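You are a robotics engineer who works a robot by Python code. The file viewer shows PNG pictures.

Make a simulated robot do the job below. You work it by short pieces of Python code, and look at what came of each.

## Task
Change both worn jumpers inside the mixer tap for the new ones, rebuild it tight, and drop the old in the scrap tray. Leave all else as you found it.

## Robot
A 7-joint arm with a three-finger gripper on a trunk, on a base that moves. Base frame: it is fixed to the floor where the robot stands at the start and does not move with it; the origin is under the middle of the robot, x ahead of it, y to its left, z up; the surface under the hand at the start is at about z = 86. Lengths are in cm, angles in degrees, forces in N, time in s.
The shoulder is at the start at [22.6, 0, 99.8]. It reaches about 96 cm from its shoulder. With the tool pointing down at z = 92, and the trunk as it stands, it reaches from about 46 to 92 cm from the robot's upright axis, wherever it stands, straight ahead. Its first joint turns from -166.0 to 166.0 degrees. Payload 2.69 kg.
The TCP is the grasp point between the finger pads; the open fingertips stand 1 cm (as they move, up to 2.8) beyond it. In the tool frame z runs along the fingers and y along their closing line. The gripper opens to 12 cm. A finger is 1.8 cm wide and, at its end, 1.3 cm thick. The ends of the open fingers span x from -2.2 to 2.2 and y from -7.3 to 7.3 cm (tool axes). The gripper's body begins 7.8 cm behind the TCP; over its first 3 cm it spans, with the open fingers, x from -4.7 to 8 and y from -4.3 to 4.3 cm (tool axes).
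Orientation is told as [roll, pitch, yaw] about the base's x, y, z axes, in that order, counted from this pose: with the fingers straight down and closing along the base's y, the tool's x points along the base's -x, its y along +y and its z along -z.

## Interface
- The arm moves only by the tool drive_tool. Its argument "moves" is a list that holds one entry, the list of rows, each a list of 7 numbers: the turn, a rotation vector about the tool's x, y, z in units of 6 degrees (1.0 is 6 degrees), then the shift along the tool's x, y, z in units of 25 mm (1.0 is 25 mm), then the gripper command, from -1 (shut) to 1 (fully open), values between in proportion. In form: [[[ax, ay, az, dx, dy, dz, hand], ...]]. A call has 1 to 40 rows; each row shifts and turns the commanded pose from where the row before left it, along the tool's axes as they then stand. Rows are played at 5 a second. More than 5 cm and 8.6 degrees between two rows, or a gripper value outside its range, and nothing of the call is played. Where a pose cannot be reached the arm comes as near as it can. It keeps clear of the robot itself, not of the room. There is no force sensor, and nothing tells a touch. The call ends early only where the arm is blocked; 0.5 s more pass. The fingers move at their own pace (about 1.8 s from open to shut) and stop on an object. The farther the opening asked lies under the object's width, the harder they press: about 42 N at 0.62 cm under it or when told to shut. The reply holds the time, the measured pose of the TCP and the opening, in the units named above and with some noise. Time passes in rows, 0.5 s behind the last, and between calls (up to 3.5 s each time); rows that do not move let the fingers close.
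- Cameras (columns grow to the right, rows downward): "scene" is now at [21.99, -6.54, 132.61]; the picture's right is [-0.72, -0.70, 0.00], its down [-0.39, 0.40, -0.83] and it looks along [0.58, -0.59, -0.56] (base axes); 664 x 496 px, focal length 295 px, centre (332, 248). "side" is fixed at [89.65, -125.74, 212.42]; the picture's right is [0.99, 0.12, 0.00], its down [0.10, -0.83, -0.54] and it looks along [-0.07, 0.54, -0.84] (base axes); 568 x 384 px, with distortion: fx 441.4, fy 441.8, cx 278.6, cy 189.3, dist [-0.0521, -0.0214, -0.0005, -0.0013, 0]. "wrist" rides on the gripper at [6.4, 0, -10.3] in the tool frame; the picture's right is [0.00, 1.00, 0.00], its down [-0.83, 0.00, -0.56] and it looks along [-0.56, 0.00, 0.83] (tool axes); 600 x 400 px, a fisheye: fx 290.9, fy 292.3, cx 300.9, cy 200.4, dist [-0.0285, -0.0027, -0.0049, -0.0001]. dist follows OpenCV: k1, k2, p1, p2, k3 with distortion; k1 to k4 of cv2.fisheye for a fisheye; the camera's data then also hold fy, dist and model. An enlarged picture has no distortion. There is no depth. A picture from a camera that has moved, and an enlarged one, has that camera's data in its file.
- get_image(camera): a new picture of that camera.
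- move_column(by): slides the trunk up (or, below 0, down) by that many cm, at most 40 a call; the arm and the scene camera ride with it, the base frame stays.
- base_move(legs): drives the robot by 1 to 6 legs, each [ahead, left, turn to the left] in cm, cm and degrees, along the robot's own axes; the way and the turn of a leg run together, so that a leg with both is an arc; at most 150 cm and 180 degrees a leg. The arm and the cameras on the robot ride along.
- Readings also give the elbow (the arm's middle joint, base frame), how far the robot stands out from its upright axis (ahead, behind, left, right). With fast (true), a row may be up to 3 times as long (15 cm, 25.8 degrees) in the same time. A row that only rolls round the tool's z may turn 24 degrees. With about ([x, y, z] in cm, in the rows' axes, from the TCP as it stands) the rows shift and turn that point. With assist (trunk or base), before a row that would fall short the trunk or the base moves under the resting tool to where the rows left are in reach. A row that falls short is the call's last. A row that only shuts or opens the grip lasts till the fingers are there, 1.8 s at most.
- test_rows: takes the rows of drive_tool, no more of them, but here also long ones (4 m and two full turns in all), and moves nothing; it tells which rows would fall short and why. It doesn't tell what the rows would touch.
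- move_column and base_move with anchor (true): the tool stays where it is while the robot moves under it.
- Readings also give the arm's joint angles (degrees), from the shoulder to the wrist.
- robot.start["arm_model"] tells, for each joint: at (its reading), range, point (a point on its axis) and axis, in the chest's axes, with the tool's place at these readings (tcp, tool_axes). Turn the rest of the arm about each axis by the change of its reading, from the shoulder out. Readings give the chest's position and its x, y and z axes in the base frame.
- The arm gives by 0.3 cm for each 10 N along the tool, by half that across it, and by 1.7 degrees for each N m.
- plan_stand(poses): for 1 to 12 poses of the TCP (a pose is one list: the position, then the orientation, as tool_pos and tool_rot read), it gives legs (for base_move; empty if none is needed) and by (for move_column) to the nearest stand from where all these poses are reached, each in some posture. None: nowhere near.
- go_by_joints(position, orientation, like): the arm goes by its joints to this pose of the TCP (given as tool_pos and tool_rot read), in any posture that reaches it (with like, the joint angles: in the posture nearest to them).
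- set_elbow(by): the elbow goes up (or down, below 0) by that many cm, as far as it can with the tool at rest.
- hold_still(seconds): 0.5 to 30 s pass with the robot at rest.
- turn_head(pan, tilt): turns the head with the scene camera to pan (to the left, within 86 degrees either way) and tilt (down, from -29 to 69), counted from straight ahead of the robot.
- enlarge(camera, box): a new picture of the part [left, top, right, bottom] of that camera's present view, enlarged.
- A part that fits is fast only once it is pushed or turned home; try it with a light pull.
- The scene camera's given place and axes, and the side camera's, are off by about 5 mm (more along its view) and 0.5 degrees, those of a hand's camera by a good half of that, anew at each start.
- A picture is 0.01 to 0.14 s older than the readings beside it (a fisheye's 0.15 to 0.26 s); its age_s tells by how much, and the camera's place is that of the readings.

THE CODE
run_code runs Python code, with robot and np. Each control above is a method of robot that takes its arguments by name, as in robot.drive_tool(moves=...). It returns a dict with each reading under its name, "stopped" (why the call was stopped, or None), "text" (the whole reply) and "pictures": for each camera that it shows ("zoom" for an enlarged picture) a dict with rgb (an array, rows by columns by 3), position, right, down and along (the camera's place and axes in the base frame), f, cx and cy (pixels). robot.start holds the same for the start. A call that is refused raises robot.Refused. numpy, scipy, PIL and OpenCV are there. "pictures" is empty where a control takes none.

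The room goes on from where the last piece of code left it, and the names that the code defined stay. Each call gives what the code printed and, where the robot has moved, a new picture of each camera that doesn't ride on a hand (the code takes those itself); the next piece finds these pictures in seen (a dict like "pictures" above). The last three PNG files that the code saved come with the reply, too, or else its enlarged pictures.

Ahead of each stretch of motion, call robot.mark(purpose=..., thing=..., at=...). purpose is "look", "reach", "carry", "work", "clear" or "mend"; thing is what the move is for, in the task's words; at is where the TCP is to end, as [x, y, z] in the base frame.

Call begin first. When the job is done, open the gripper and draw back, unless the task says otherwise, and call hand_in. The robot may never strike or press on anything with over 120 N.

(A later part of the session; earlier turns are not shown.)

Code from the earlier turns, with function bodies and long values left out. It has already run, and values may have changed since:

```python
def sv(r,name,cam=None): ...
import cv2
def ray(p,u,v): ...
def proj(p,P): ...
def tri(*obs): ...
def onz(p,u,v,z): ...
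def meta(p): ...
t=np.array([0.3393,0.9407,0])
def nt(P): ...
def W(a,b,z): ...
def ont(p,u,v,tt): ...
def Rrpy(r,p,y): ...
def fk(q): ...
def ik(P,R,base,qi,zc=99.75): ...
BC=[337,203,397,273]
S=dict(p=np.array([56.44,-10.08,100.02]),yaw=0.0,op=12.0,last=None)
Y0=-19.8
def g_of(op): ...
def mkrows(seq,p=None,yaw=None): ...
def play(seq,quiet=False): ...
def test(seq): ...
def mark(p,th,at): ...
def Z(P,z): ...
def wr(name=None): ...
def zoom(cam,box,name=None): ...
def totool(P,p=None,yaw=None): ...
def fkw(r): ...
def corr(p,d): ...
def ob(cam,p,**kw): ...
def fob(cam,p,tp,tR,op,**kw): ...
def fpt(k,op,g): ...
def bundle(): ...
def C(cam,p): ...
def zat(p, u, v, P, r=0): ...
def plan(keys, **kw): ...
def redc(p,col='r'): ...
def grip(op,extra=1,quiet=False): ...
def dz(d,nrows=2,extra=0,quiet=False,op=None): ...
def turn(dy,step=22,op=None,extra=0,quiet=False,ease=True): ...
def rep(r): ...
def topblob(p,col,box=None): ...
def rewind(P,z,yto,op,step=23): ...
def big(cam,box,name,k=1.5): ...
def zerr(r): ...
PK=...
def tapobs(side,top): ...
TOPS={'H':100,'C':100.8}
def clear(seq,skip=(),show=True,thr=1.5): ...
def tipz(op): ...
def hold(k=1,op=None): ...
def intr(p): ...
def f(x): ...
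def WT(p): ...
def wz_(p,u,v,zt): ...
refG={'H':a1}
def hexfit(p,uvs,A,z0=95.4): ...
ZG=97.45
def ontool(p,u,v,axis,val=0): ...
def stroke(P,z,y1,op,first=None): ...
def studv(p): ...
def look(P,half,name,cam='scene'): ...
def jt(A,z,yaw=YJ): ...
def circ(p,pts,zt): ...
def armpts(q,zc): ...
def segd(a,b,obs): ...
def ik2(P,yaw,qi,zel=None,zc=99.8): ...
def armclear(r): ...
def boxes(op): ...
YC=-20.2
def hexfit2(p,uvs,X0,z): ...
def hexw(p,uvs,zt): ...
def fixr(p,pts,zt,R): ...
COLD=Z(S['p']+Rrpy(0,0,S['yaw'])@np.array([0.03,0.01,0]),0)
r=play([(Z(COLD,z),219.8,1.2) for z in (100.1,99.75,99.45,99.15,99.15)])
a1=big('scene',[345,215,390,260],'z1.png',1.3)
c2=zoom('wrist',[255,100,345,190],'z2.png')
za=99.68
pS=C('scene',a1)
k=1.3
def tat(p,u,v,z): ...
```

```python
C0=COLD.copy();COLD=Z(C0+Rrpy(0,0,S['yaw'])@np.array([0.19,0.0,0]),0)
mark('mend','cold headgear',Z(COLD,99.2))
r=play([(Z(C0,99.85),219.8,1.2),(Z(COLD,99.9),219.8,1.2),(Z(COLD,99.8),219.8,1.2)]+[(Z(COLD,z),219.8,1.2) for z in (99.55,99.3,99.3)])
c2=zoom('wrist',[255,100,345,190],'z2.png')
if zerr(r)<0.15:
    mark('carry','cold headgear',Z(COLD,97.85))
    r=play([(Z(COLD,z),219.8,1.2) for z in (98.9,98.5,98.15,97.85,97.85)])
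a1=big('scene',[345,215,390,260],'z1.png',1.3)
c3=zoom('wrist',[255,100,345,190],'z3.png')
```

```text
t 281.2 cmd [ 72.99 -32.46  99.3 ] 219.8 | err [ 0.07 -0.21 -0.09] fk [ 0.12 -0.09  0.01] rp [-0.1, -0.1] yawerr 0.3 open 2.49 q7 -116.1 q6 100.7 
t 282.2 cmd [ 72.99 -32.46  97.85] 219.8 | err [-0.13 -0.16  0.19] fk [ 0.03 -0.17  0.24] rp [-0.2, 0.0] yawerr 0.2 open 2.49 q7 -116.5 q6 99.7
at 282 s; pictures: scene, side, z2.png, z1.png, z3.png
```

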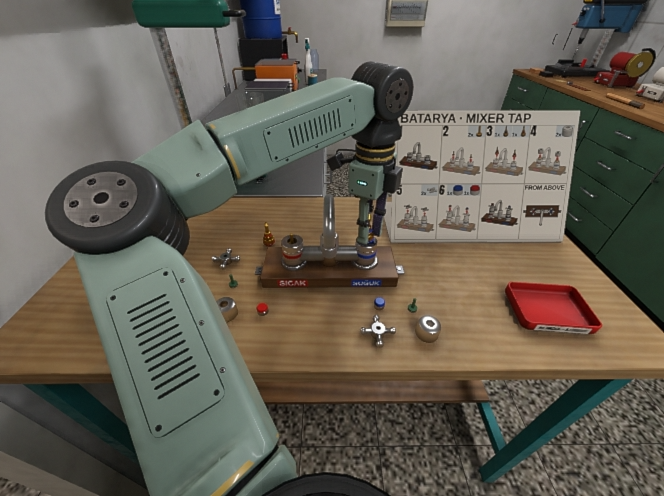

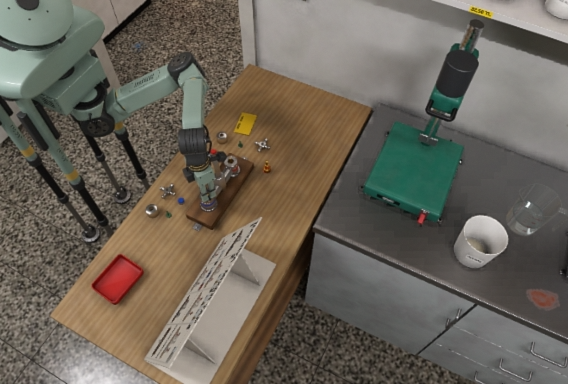

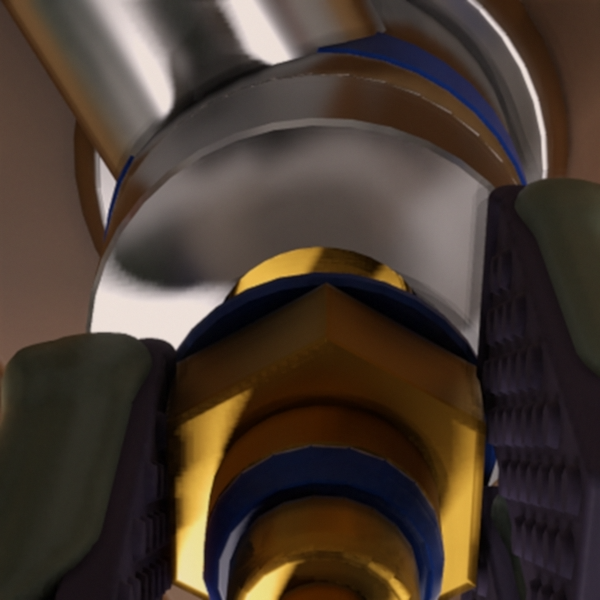

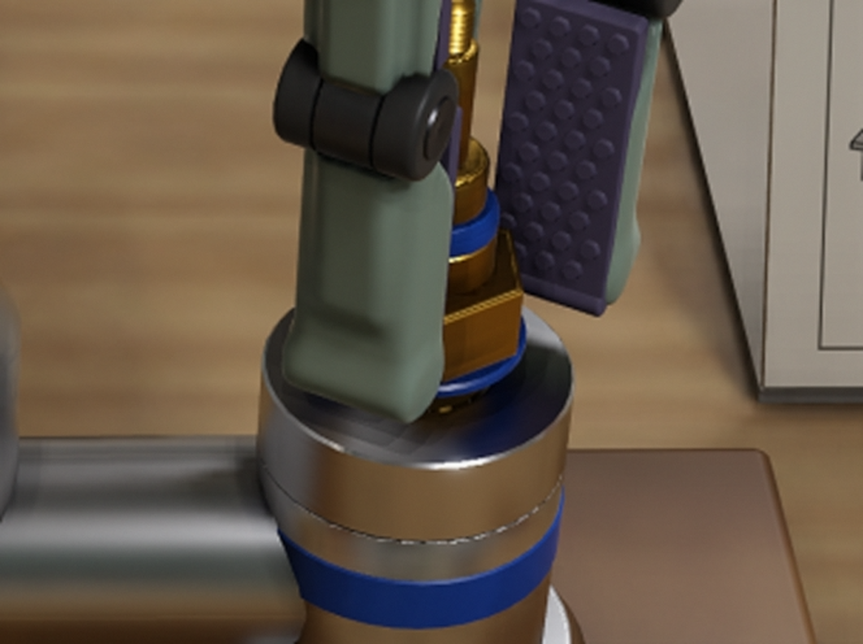

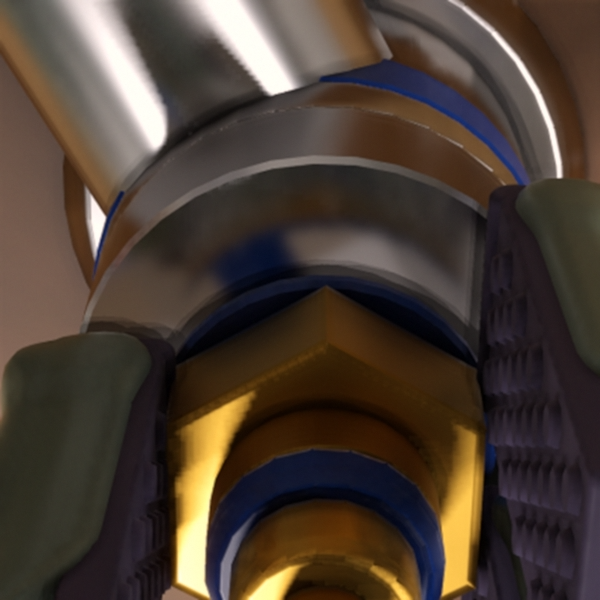

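```python
COLD=W(72.93,-32.56,0)
mark('work','cold headgear',Z(COLD,97.45))
r=play(stroke(COLD,97.72,YC,1.2))
a1=zoom('scene',BC,'z1.png')
r=play([(Z(COLD,98.3),YC,1.2)]*2)
print(zerr(r))
a2=zoom('scene',BC,'z2.png')
c2=zoom('wrist',[215,90,395,270],'z3.png')
```

```text
t 285.0 cmd [ 72.93 -32.56  97.72] -20.2 | err [-0.13 -0.15  0.2 ] fk [-0.08 -0.13  0.16] rp [-0.1, 0.2] yawerr 0.7 open 2.49 q7 120.8 q6 104.4 
t 285.4 cmd [ 72.93 -32.56  98.3 ] -20.2 | err [-0.13 -0.15 -0.38] fk [ 0.05 -0.15 -0.41] rp [0.0, 0.3] yawerr 0.6 open 2.49 q7 120.9 q6 104.5 
-0.3928931327960612
at 285 s; pictures: scene, side, z1.png, z2.png, z3.png
```

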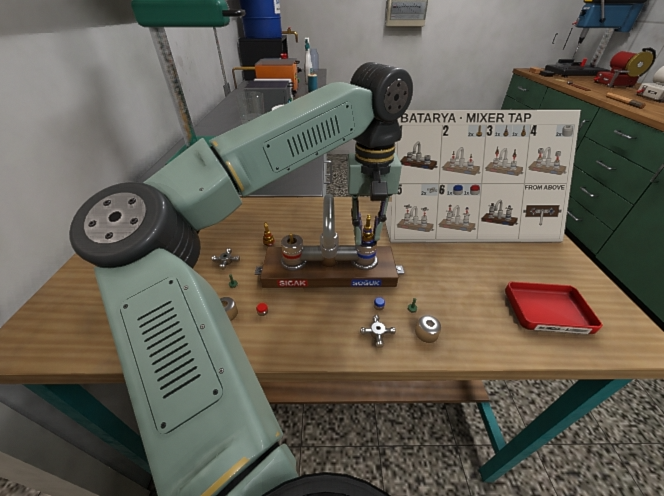

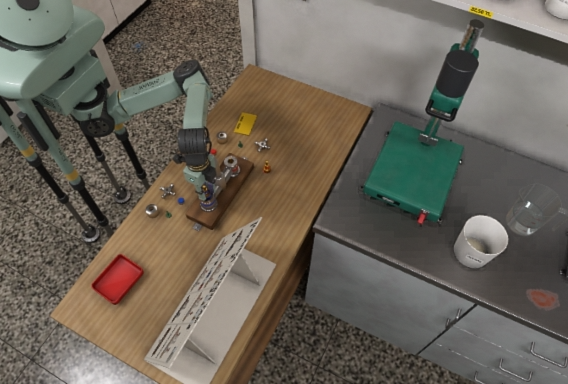

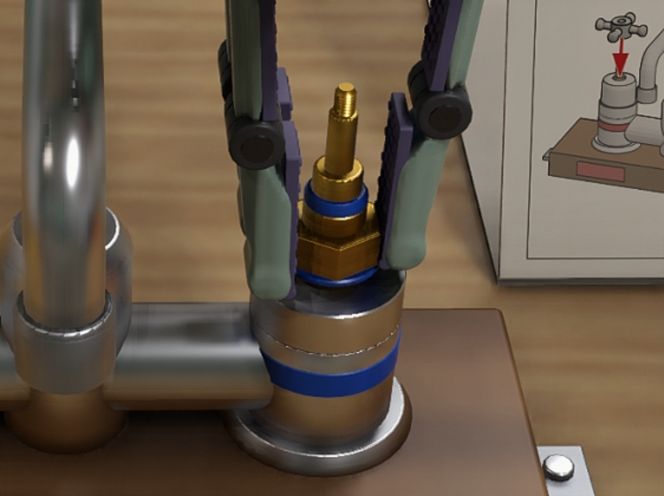

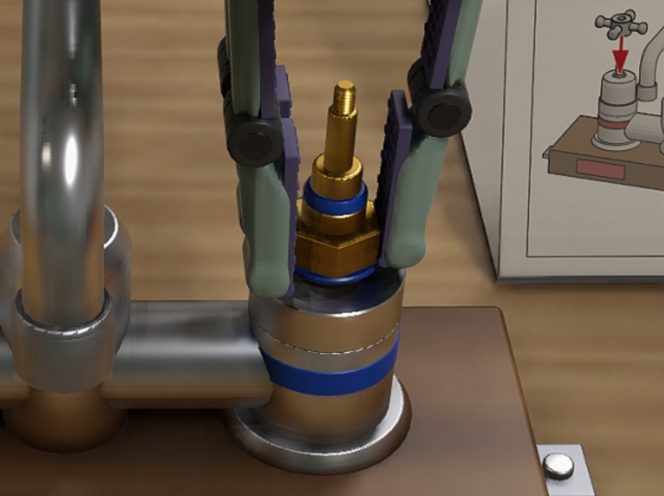

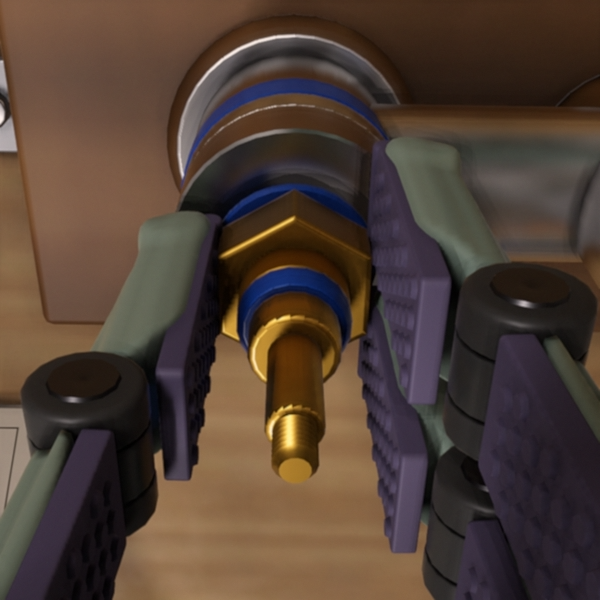

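```python
def shift(ref,cur,box,m=22):
    x0,y0,x1,y1=box
    g=lambda p:cv2.GaussianBlur(p['rgb'].astype(np.float32),(0,0),0.8)
    T=g(ref)[y0:y1,x0:x1];I=g(cur)[max(y0-m,0):y1+m,x0-m:x1+m]
    R=cv2.matchTemplate(I,T,cv2.TM_CCOEFF_NORMED);_,mx,_,(u,v)=cv2.minMaxLoc(R)
    dv=0
    if 0<v<R.shape[0]-1: dv=0.5*(R[v-1,u]-R[v+1,u])/(R[v-1,u]-2*R[v,u]+R[v+1,u])
    return round(float(v+dv-(y0-max(y0-m,0))),2),round(mx,2)
def gheight(side,cur):
    top={'C':(322,88,366,140),'H':(296,88,340,140)}[side];body={'C':(262,350,400,440),'H':(265,350,400,440)}[side]
    a=shift(refG[side],cur,top);b=shift(refG[side],cur,body,8)
    print('  above old height by %.3f cm'%((b[0]-a[0])/31.3),a,b);return (b[0]-a[0])/31.3
h=gheight('C',a2)
COLD=W(72.91,-32.58,0)
mark('work','cold headgear',Z(COLD,97.45))
for i in range(3):
    zg=ZG+h
    r=play(([(Z(COLD,zg),YC,1.2)] if i==0 else [])+rewind(COLD,zg,219.8,3.9)+[(Z(COLD,zg),219.8,3.9),(Z(COLD,zg),219.8,1.2)],quiet=True)
    r=play(stroke(COLD,zg-0.2,YC,1.2))
    a2=zoom('scene',BC,'z2.png');h=gheight('C',a2)
    if r['opening']>2.56 or h<0.15: break
c2=zoom('wrist',[215,90,395,270],'z3.png')
```

```text
above old height by 0.430 cm (-14.15, 0.98) (-0.7, 1.0)
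t 292.5 cmd [ 72.91 -32.58  97.68] -20.2 | err [-0.04 -0.14  0.08] fk [-0.07 -0.1   0.18] rp [-0.2, 0.0] yawerr 0.5 open 2.49 q7 121.2 q6 103.6 
  above old height by 0.290 cm (-10.81, 0.98) (-1.73, 0.99)
t 299.7 cmd [ 72.91 -32.58  97.54] -20.2 | err [-0.02 -0.16  0.19] fk [-0.01 -0.09  0.2 ] rp [-0.1, 0.0] yawerr 0.2 open 2.49 q7 121.2 q6 104.3 
  above old height by 0.189 cm (-9.96, 0.99) (-4.03, 1.0)
t 306.5 cmd [ 72.91 -32.58  97.44] -20.2 | err [-0.06 -0.15  0.19] fk [-0.16 -0.23  0.15] rp [0.1, -0.1] yawerr 0.4 open 2.49 q7 121.0 q6 103.6 
  above old height by 0.030 cm (1.39, 0.98) (2.34, 1.0)
at 306 s; pictures: scene, side, z2.png, z3.png
```

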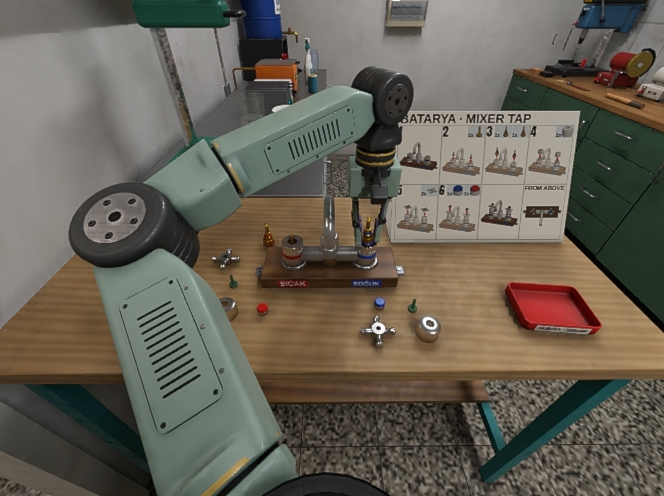

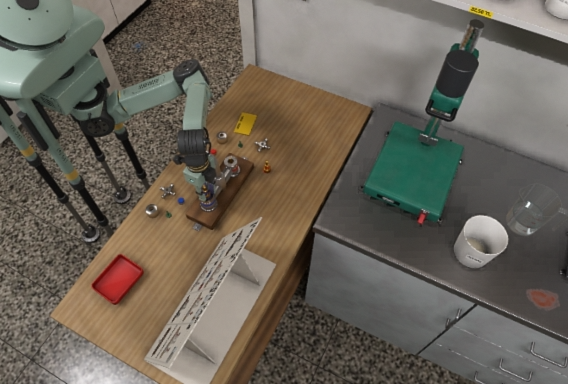

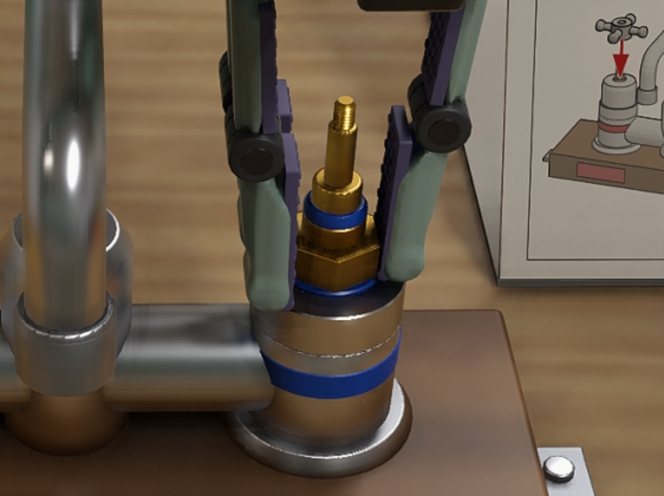

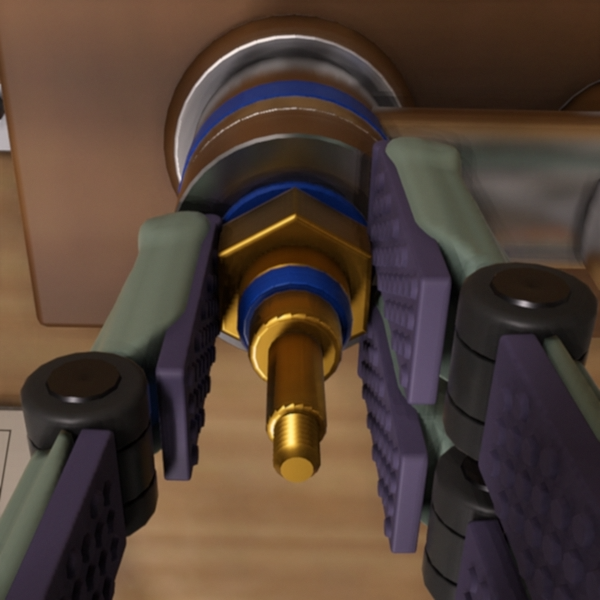

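```python
def yawerr(r): return (r['tool_rot'][2]-S['yaw']+180)%360-180
mark('work','cold headgear',Z(COLD,97.4))
r=play(rewind(COLD,97.48,159.8,3.9)+[(Z(COLD,97.48),159.8,3.9),(Z(COLD,97.48),159.8,0.0),(Z(COLD,97.48),159.8,0.0)])
y0=yawerr(r);o0=r['opening']
r=play([(Z(COLD,97.4),159.8-a,0.0) for a in (7,18,30)])
for i in range(12):
    if yawerr(r)-y0>0.8 or r['opening']-o0>0.04: break
    r=play([(Z(COLD,97.4),S['yaw']-a,0.0) for a in (6,12)])
a2=zoom('scene',BC,'z2.png');h=gheight('C',a2)
c2=zoom('wrist',[215,90,395,270],'z3.png')
```

```text
t 310.7 cmd [ 72.91 -32.58  97.48] 159.8 | err [ 0.03 -0.15  0.02] fk [-0.   -0.17  0.05] rp [0.0, -0.1] yawerr 0.7 open 2.49 q7 -56.6 q6 97.9 
t 311.7 cmd [ 72.91 -32.58  97.4 ] 129.8 | err [ 0.03 -0.17  0.09] fk [ 0.03 -0.17  0.17] rp [-0.2, 0.2] yawerr 0.5 open 2.49 q7 -27.9 q6 101.0 
t 312.5 cmd [ 72.91 -32.58  97.4 ] 117.8 | err [ 0.02 -0.18  0.08] fk [-0.05 -0.27  0.14] rp [-0.1, 0.2] yawerr 0.7 open 2.49 q7 -16.5 q6 102.2 
t 313.2 cmd [ 72.91 -32.58  97.4 ] 105.8 | err [ 0.01 -0.18  0.07] fk [-0.03 -0.26  0.2 ] rp [0.0, 0.2] yawerr 0.6 open 2.49 q7 -4.8 q6 103.3 
t 313.9 cmd [ 72.91 -32.58  97.4 ] 93.8 | err [ 0.   -0.18  0.07] fk [ 0.01 -0.22  0.13] rp [-0.1, 0.1] yawerr 0.4 open 2.49 q7 6.7 q6 104.3 
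t 314.6 cmd [ 72.91 -32.58  97.4 ] 81.8 | err [-0.01 -0.19  0.06] fk [-0.02 -0.19  0.14] rp [-0.2, 0.0] yawerr 0.6 open 2.49 q7 19.1 q6 102.9 
t 315.3 cmd [ 72.91 -32.58  97.4 ] 69.8 | err [ 0.01 -0.18  0.05] fk [-0.02 -0.25  0.14] rp [-0.1, 0.0] yawerr 0.4 open 2.49 q7 30.9 q6 104.0 
t 316.1 cmd [ 72.91 -32.58  97.4 ] 57.8 | err [ 0.01 -0.17  0.04] fk [-0.04 -0.27  0.15] rp [-0.1, 0.1] yawerr 0.6 open 2.49 q7 42.8 q6 103.7 
t 316.8 cmd [ 72.91 -32.58  97.4 ] 45.8 | err [-0.01 -0.17  0.04] fk [-0.06 -0.22  0.14] rp [-0.1, 0.0] yawerr 0.8 open 2.49 q7 54.2 q6 104.8 
t 317.5 cmd [ 72.91 -32.58  97.4 ] 33.8 | err [ 0.01 -0.13  0.05] fk [-0.05 -0.2   0.13] rp [-0.2, 0.1] yawerr 2.6 open 2.53 q7 65.4 q6 102.9 
  above old height by -0.704 cm (19.11, 0.46) (-2.94, 1.0)
at 317 s; pictures: scene, side, z2.png, z3.png
```

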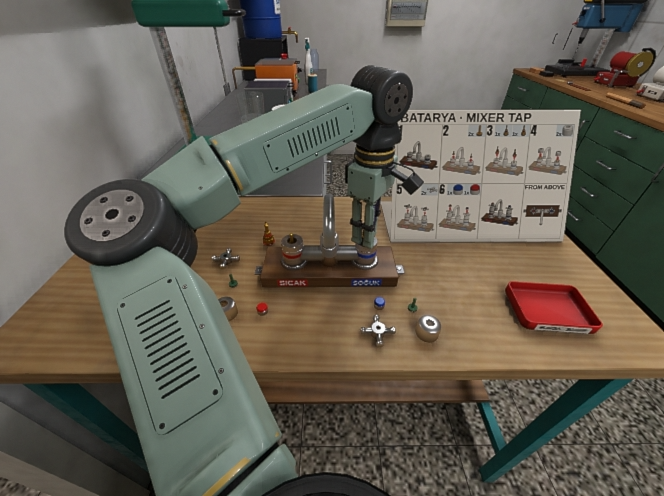

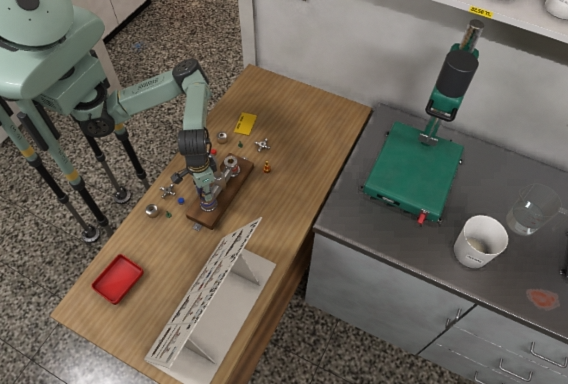

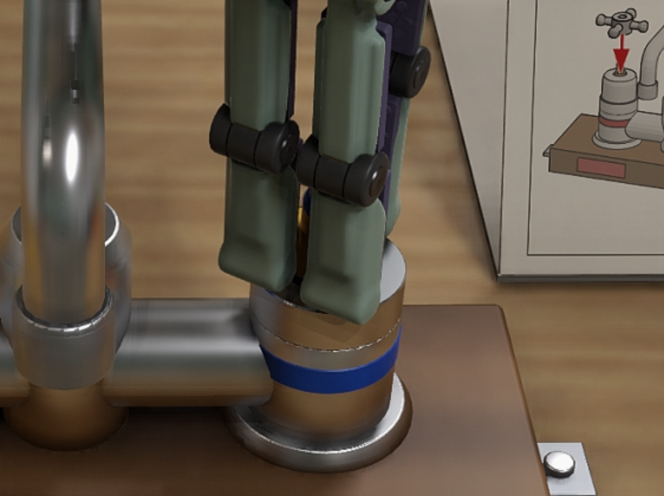

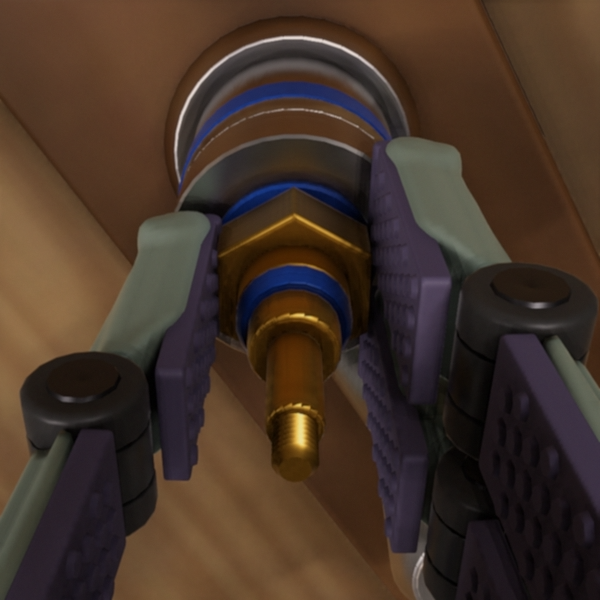

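```python
mark('clear','cold headgear',Z(COLD,103.5))
r=play([(Z(COLD,97.45),35.8,3.9)],quiet=True)
TOPS['C']=96
mark('reach','cold shroud',Z(PK['sC'],89.08))
Ps=PK['sC']
seq=plan([(Z(COLD,104.3),35.8,3.9),(Z(W(61,-40,0),102.5),0,5.6),(Z(Ps,95),Y0,5.6),(Z(Ps,92.6),Y0,5.6)],rad=[1.3,5,1.5],vend=0.5);seq+=[seq[-1]]
assert clear(seq,skip=('Cbody','Csp'),thr=3)>1.0
r=play(seq);armclear(r)
c2=zoom('wrist',[185,60,425,300],'z3.png')
b1=big('side',[188,170,228,210],'z1.png',1.5)
```

```text
clearance [(('bend2', 'body'), (1.63, 0)), (('top', 'body'), (1.73, 0)), (('bend1', 'body'), (1.97, 0)), (('bend1', 'blk'), (2.05, 0))]
t 321.2 cmd [ 56.8 -42.5  92.6] -19.8 | err [ 0.06 -0.27 -0.09] fk [ 0.02 -0.35 -0.  ] rp [-0.2, 0.1] yawerr 0.4 open 5.64 q7 88.5 q6 97.5 
elbow [ 54.2  -7.1 109.9] forearm axis to spout 10.0 elbow to spout 19.5 upper 19.0
at 321 s; pictures: scene, side, z3.png, z1.png
```

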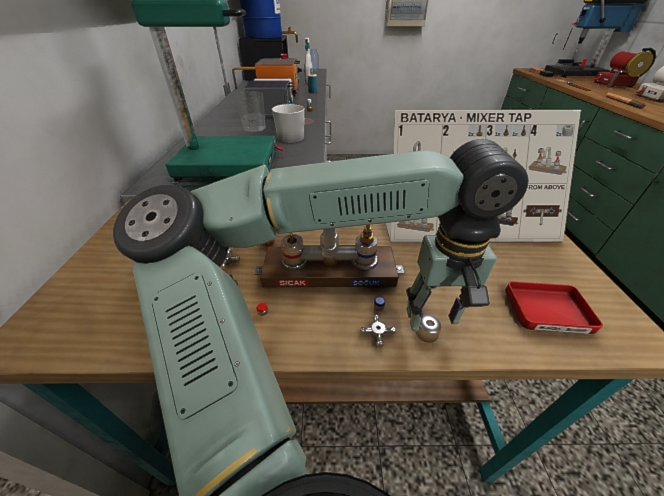

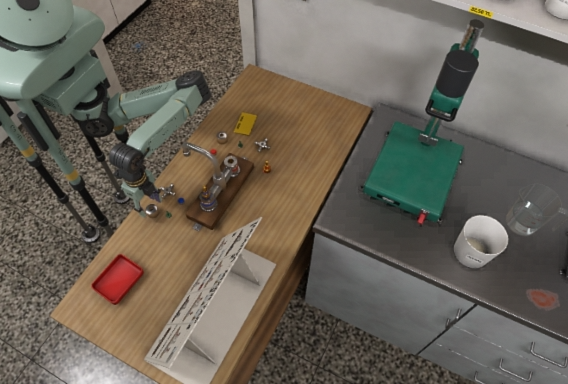

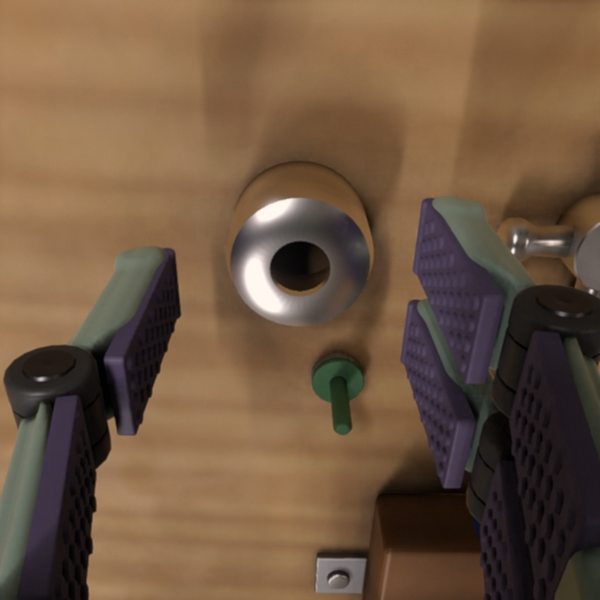

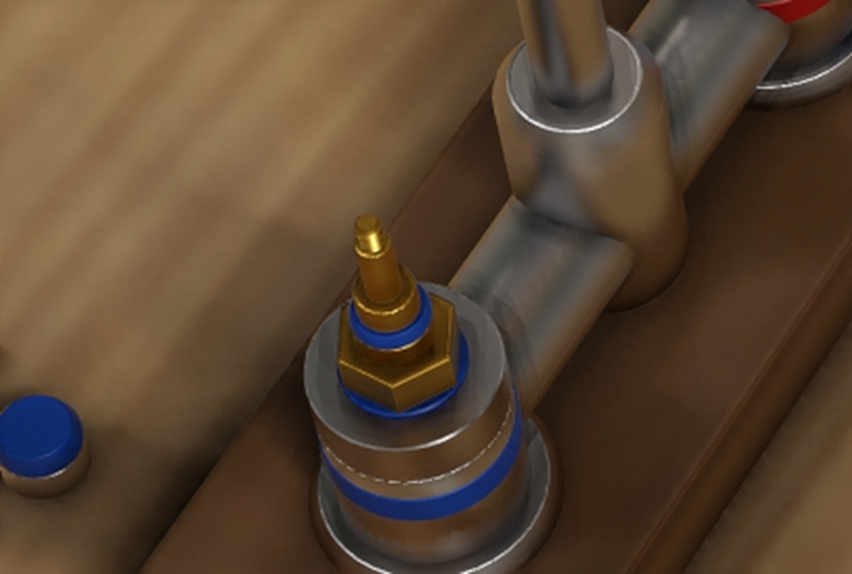

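```python
# bring my own record of the commanded pose back in line with the readings
S['yaw']+=0.45;S['p']=S['p']-0.22*t
COLD=W(72.90,-32.73,0)
c,rr=circ(c2,[(300,241),(270,267),(331,268),(301,296)],92.55-88.9);print(c,rr)
d=Rrpy(0,0,S['yaw'])@np.r_[c,0];assert np.linalg.norm(d)<0.5
Ps=Z(S['p']+d,0);print(nt(Ps))
mark('reach','cold shroud',Z(Ps,89.08))
r=play(plan([(Z(Ps,89.08),Y0,5.6)],v=2,vend=0.4)+[(Z(Ps,89.08),Y0,2.8)]*2)
assert 3.8<r['opening']<4.05
c1=zoom('wrist',[185,60,425,300],'z2.png')
mark('carry','cold shroud',Z(COLD,97.5))
seq=plan([(Z(Ps,94.5),Y0,2.8),(Z(W(61,-40,0),103.5),Y0,2.8),(Z(COLD,105.4),Y0,2.8),(Z(COLD,102.2),Y0,2.8)],rad=[2,5,1.3],vend=0.4,acc=1.0);seq+=[seq[-1]]
assert clear([(p,y,3.9) for p,y,o in seq],skip=('Cbody','Csp'))>1.0
print([ (nt(s[0])-[72.9,-32.73,0]).round(2).tolist() for s in seq[-7:]])
r=play(seq)
a1=zoom('scene',[337,190,397,260],'z1.png')
c2=zoom('wrist',[215,90,395,270],'z3.png')
```

```text
[-0.03  0.15] 0.775
[ 56.83 -42.57   0.  ]
t 323.7 cmd [ 56.83 -42.57  89.08] -19.8 | err [ 0.04 -0.09  0.04] fk [ 0.01 -0.07 -0.05] rp [-0.1, 0.0] yawerr 0.0 open 3.91 q7 88.4 q6 95.1 
clearance (('oC', 'f2'), (2.94, 0))
[[-5.26, -3.21, 104.56], [-2.74, -1.68, 104.96], [-0.73, -0.45, 105.24], [0.0, 0.0, 103.93], [0.0, 0.0, 102.76], [0.0, 0.0, 102.2], [0.0, 0.0, 102.2]]
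t 326.7 cmd [ 72.9  -32.73 102.2 ] -19.8 | err [ 0.19 -0.02  0.03] fk [0.06 0.01 0.  ] rp [-0.1, 0.0] yawerr 0.0 open 3.91 q7 122.0 q6 109.3
at 327 s; pictures: scene, side, z2.png, z1.png, z3.png
```

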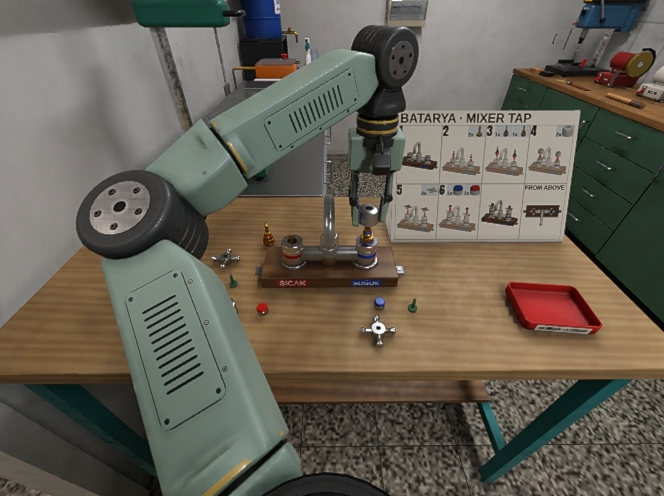

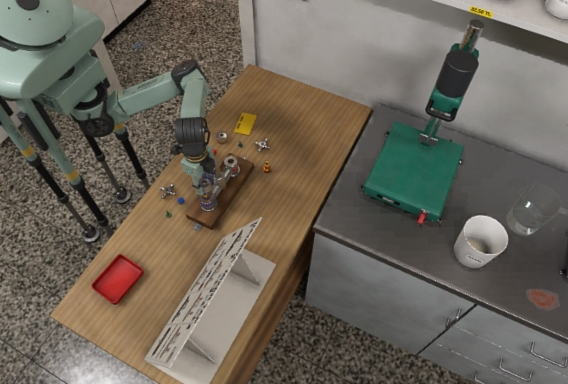

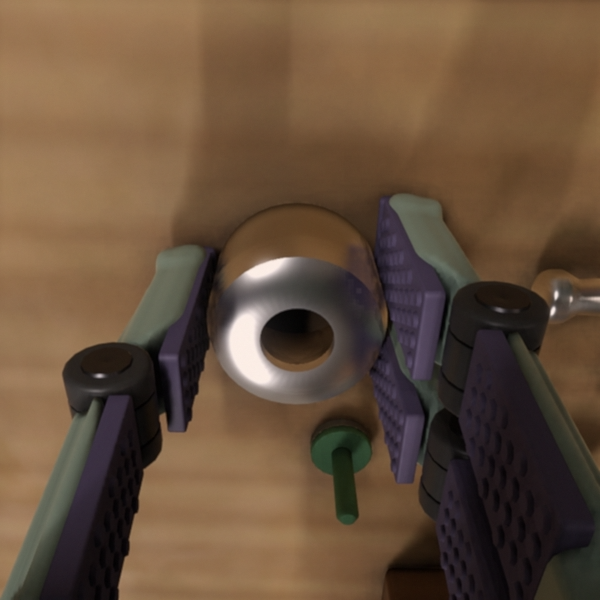

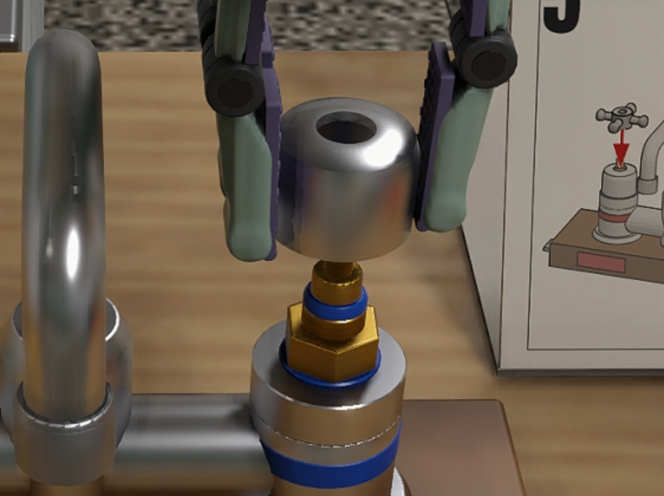

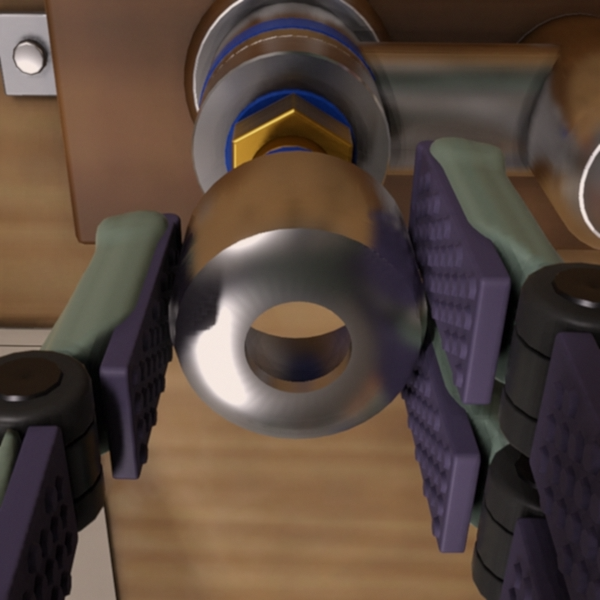

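```python
co,ro=circ(c2,[(291,53),(192,150),(390,150),(220,85),(362,84)],102.2-94.27);cs,rs=circ(c2,[(299,301),(245,347),(352,347),(299,393)],0.2)
print(co,ro,cs,rs,'vertex',wz_(c2,294,110,102.2-95.51))
d=Rrpy(0,0,S['yaw'])@np.r_[co-cs,0];assert np.linalg.norm(d)<0.35
COLD=Z(S['p']+d,0);print(nt(COLD))
r=play(plan([(Z(COLD,101.2),Y0,2.8),(Z(COLD,98.6),Y0,2.8)],v=1.2,vend=0.5)+[(Z(COLD,z),Y0,2.8) for z in (98.2,97.85,97.55,97.3,97.3)])
print(zerr(r))
a1=zoom('scene',BC,'z1.png')
c3=zoom('wrist',[185,60,425,300],'z3.png')
```

```text
[ 0.07 -0.05] 2.146 [-0.    0.04] 0.785 vertex [ 1.45 -0.01  6.69]
[ 72.83 -32.82   0.  ]
t 328.5 cmd [ 72.83 -32.82  97.3 ] -19.8 | err [ 0.13 -0.1   0.25] fk [ 0.08 -0.01  0.21] rp [-0.1, 0.0] yawerr 0.0 open 3.91 q7 121.5 q6 102.4 
0.23031694537051806
at 329 s; pictures: scene, side, z1.png, z3.png
```

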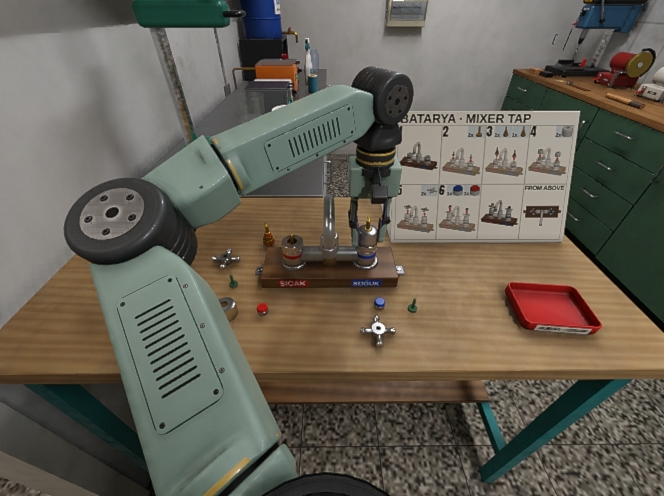

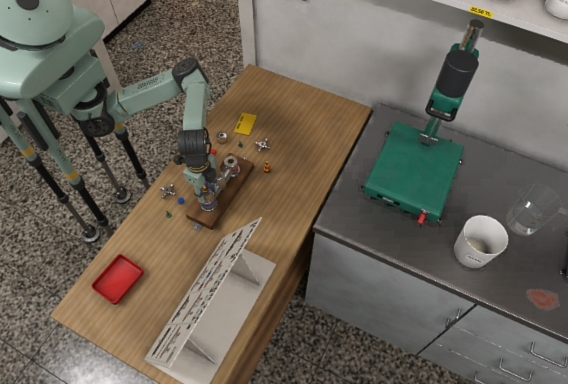

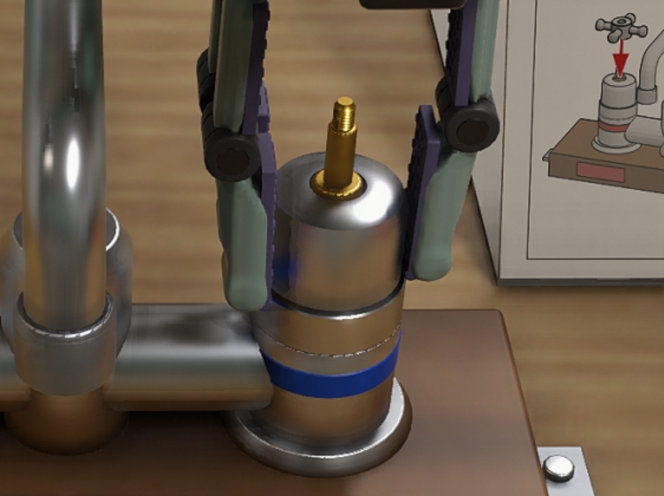

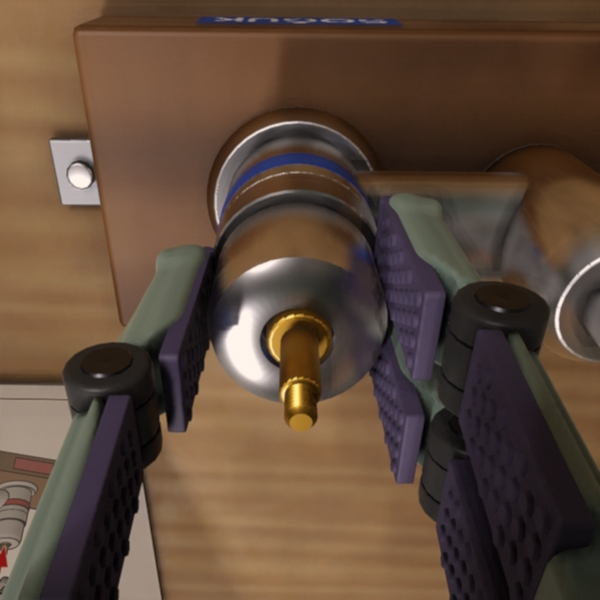

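```python
mark('work','cold shroud',Z(COLD,96.95))
w_a=c3
r=play([(Z(COLD,z),Y0,2.8) for z in (97.1,96.92,96.92)])
w_b=zoom('wrist',[185,60,425,300],'z1.png');s_b=zoom('scene',BC)
r=play([(Z(COLD,z),Y0,2.8) for z in (97.4,97.72,97.72,97.72)])
w_c=zoom('wrist',[185,60,425,300],'z2.png');s_c=zoom('scene',BC,'z3.png')
for w_ in (w_b,w_c): print('stud',shift(w_a,w_,(280,380,325,435)),'shroud',shift(w_a,w_,(240,255,350,305)),'body',shift(w_a,w_,(240,110,350,180)))
for s_ in (s_b,s_c): print('shroud top',shift(a1,s_,(355,160,400,230),10),'body',shift(a1,s_,(262,350,400,440),8))
```

```text
t 329.2 cmd [ 72.83 -32.82  96.92] -19.8 | err [ 0.11 -0.09  0.63] fk [ 0.08 -0.02  0.57] rp [-0.1, -0.1] yawerr 0.0 open 3.91 q7 121.5 q6 102.3 
t 330.1 cmd [ 72.83 -32.82  97.72] -19.8 | err [ 0.04  0.06 -0.11] fk [ 0.1  -0.03 -0.11] rp [-0.1, 0.0] yawerr 0.0 open 3.91 q7 121.5 q6 102.5 
stud (0.36, 1.0) shroud (0.18, 1.0) body (-0.15, 1.0)
stud (-2.17, 0.99) shroud (0.29, 1.0) body (-0.12, 1.0)
shroud top (0.7, 1.0) body (0.41, 1.0)
shroud top (-2.89, 0.99) body (-0.76, 1.0)
at 330 s; pictures: scene, side, z1.png, z2.png, z3.png
```

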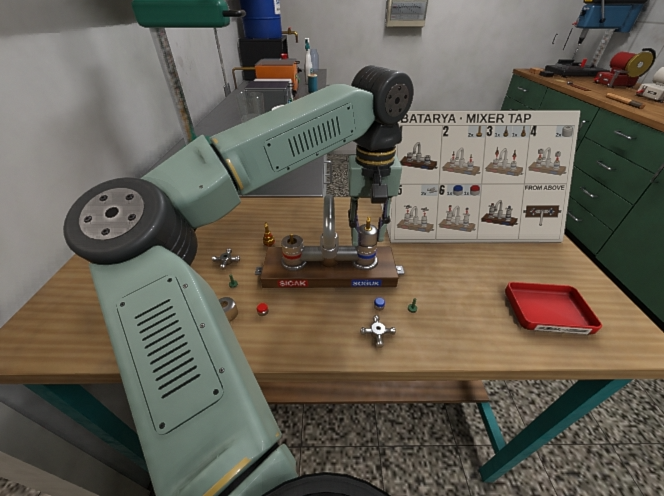

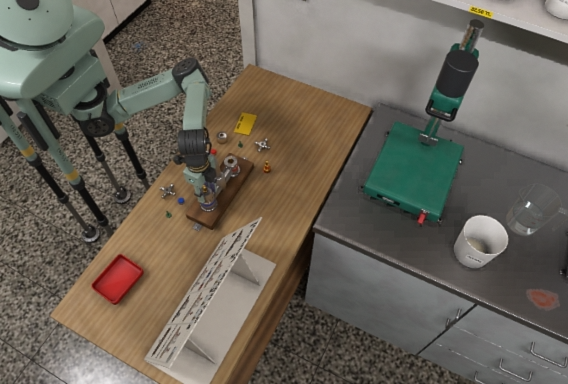

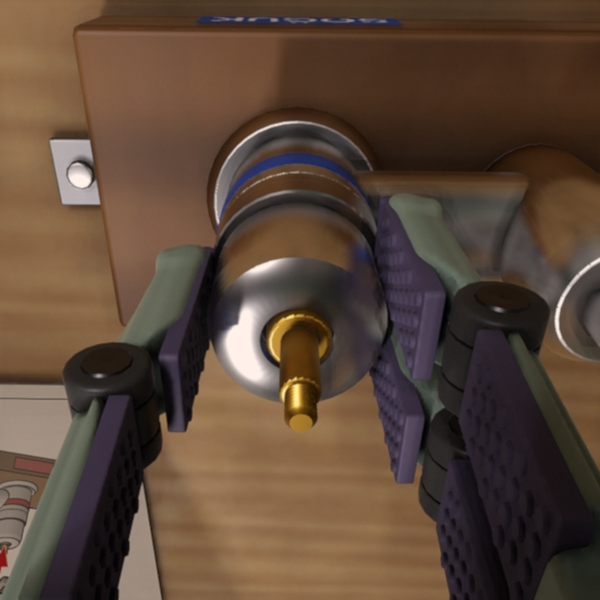

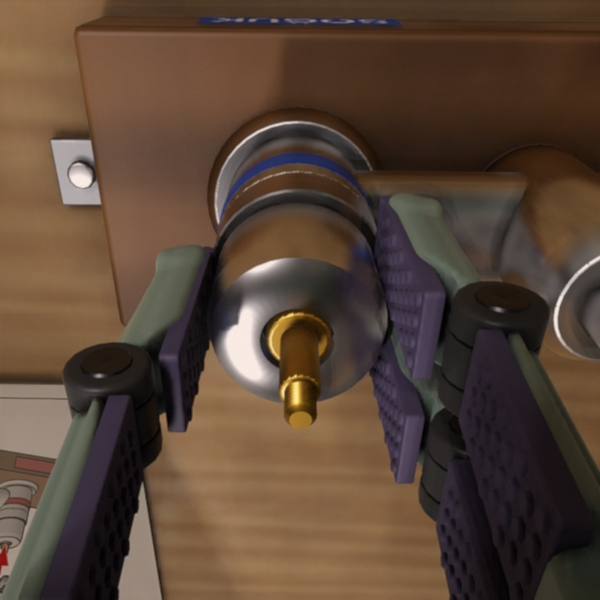

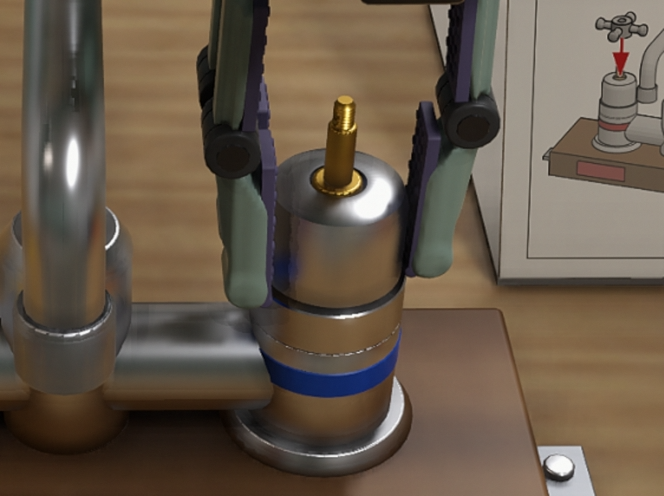

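```python
r=play([(Z(COLD,97.35),Y0,2.8),(Z(COLD,97.35),Y0,2.8)],quiet=True)
mark('clear','cold shroud',Z(COLD,103.5))
r=play([(Z(COLD,97.45),Y0,5.4)],quiet=True)
TOPS['C']=97.4
Ph=PK['hC']-0.06*t
mark('reach','cold handle',Z(Ph,88.68))
seq=plan([(Z(COLD,104.3),Y0,5.4),(Z(W(60,-34.8,0),102.5),Y0,5.4),(Z(Ph,95),Y0,7.6),(Z(Ph,91.6),Y0,7.6)],rad=[1.3,5,1.5],vend=0.5);seq+=[seq[-1]]
assert clear(seq,skip=('Cbody','Csp'),thr=3)>1.0
r=play(seq);armclear(r)
c2=zoom('wrist',[185,60,425,300],'z3.png')
```

```text
clearance [(('hub', 'f2'), (2.11, 0)), (('riser', 'f2k'), (2.32, 0)), (('bend1', 'f2k'), (2.32, 0)), (('bend2', 'f2k'), (2.32, 0))]
t 334.1 cmd [ 56.8  -33.76  91.6 ] -19.8 | err [0.07 0.07 0.02] fk [ 0.05  0.09 -0.09] rp [0.0, 0.0] yawerr 0.0 open 7.54 q7 100.6 q6 94.3 
elbow [ 47.    0.9 110.9] forearm axis to spout 11.5 elbow to spout 29.7 upper 27.4
at 334 s; pictures: scene, side, z3.png
```

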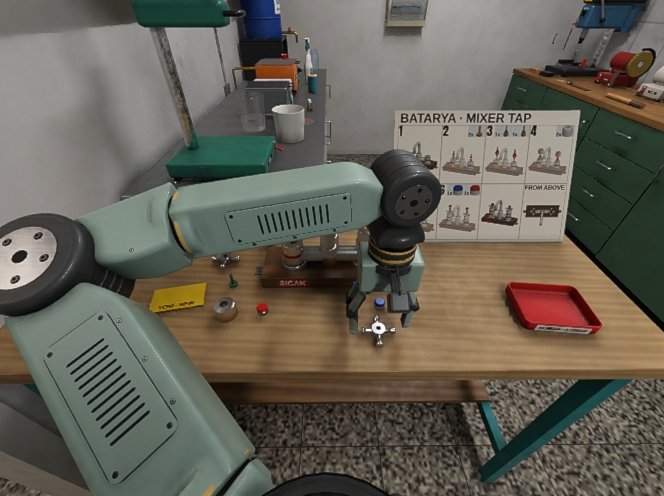

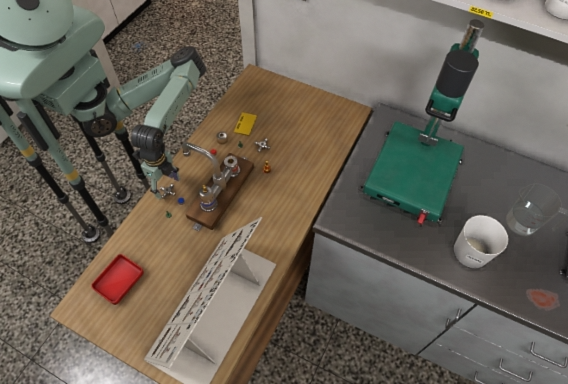

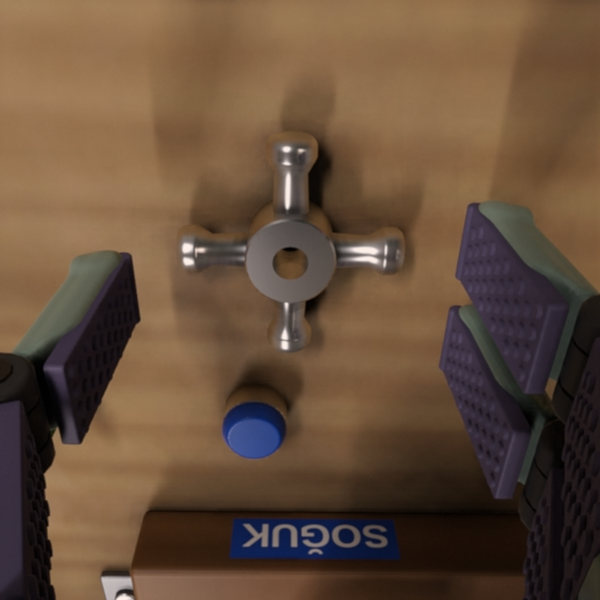

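```python
c,rr=circ(c2,[(290,246),(272,263),(308,263),(290,280)],91.57-87.58);print(c,rr)
d=Rrpy(0,0,S['yaw'])@np.r_[c,0];assert np.linalg.norm(d)<0.5
Ph=Z(S['p']+d,0)
mark('reach','cold handle',Z(Ph,88.7))
r=play(plan([(Z(Ph,88.7),Y0,7.6)],v=1.6,vend=0.4)+[(Z(Ph,88.7),Y0,5.2)]*2)
assert 5.9<r['opening']<6.4
c1=zoom('wrist',[185,60,425,300],'z2.png')
COLD=W(72.83,-32.78,0)
mark('carry','cold handle',Z(COLD,100.3))
seq=plan([(Z(Ph,93.5),Y0,5.2),(Z(W(60,-34.8,0),103.5),Y0,5.2),(Z(COLD,105.4),Y0,5.2),(Z(COLD,103.35),Y0,5.2)],rad=[2,5,1.3],vend=0.3,acc=1.0);seq+=[seq[-1]]*2
assert clear([(p,y,6.2) for p,y,o in seq],skip=('Cbody','Csp'))>1.0
r=play(seq)
a1=zoom('scene',[337,190,397,260],'z1.png')
c2=zoom('wrist',[255,110,345,200],'z3.png')
```

```text
[-0.02 -0.11] 0.475
t 336.2 cmd [ 56.82 -33.87  88.7 ] -19.8 | err [ 0.07  0.09 -0.05] fk [0.04 0.07 0.01] rp [0.0, 0.0] yawerr -0.1 open 6.17 q7 99.8 q6 92.1 
clearance (('bend1', 'f2k'), (1.88, 11))
t 339.1 cmd [ 72.83 -32.78 103.35] -19.8 | err [ 0.25 -0.13 -0.03] fk [ 0.2   0.07 -0.01] rp [0.0, 0.0] yawerr -0.1 open 6.17 q7 123.2 q6 107.7
at 339 s; pictures: scene, side, z2.png, z1.png, z3.png
```

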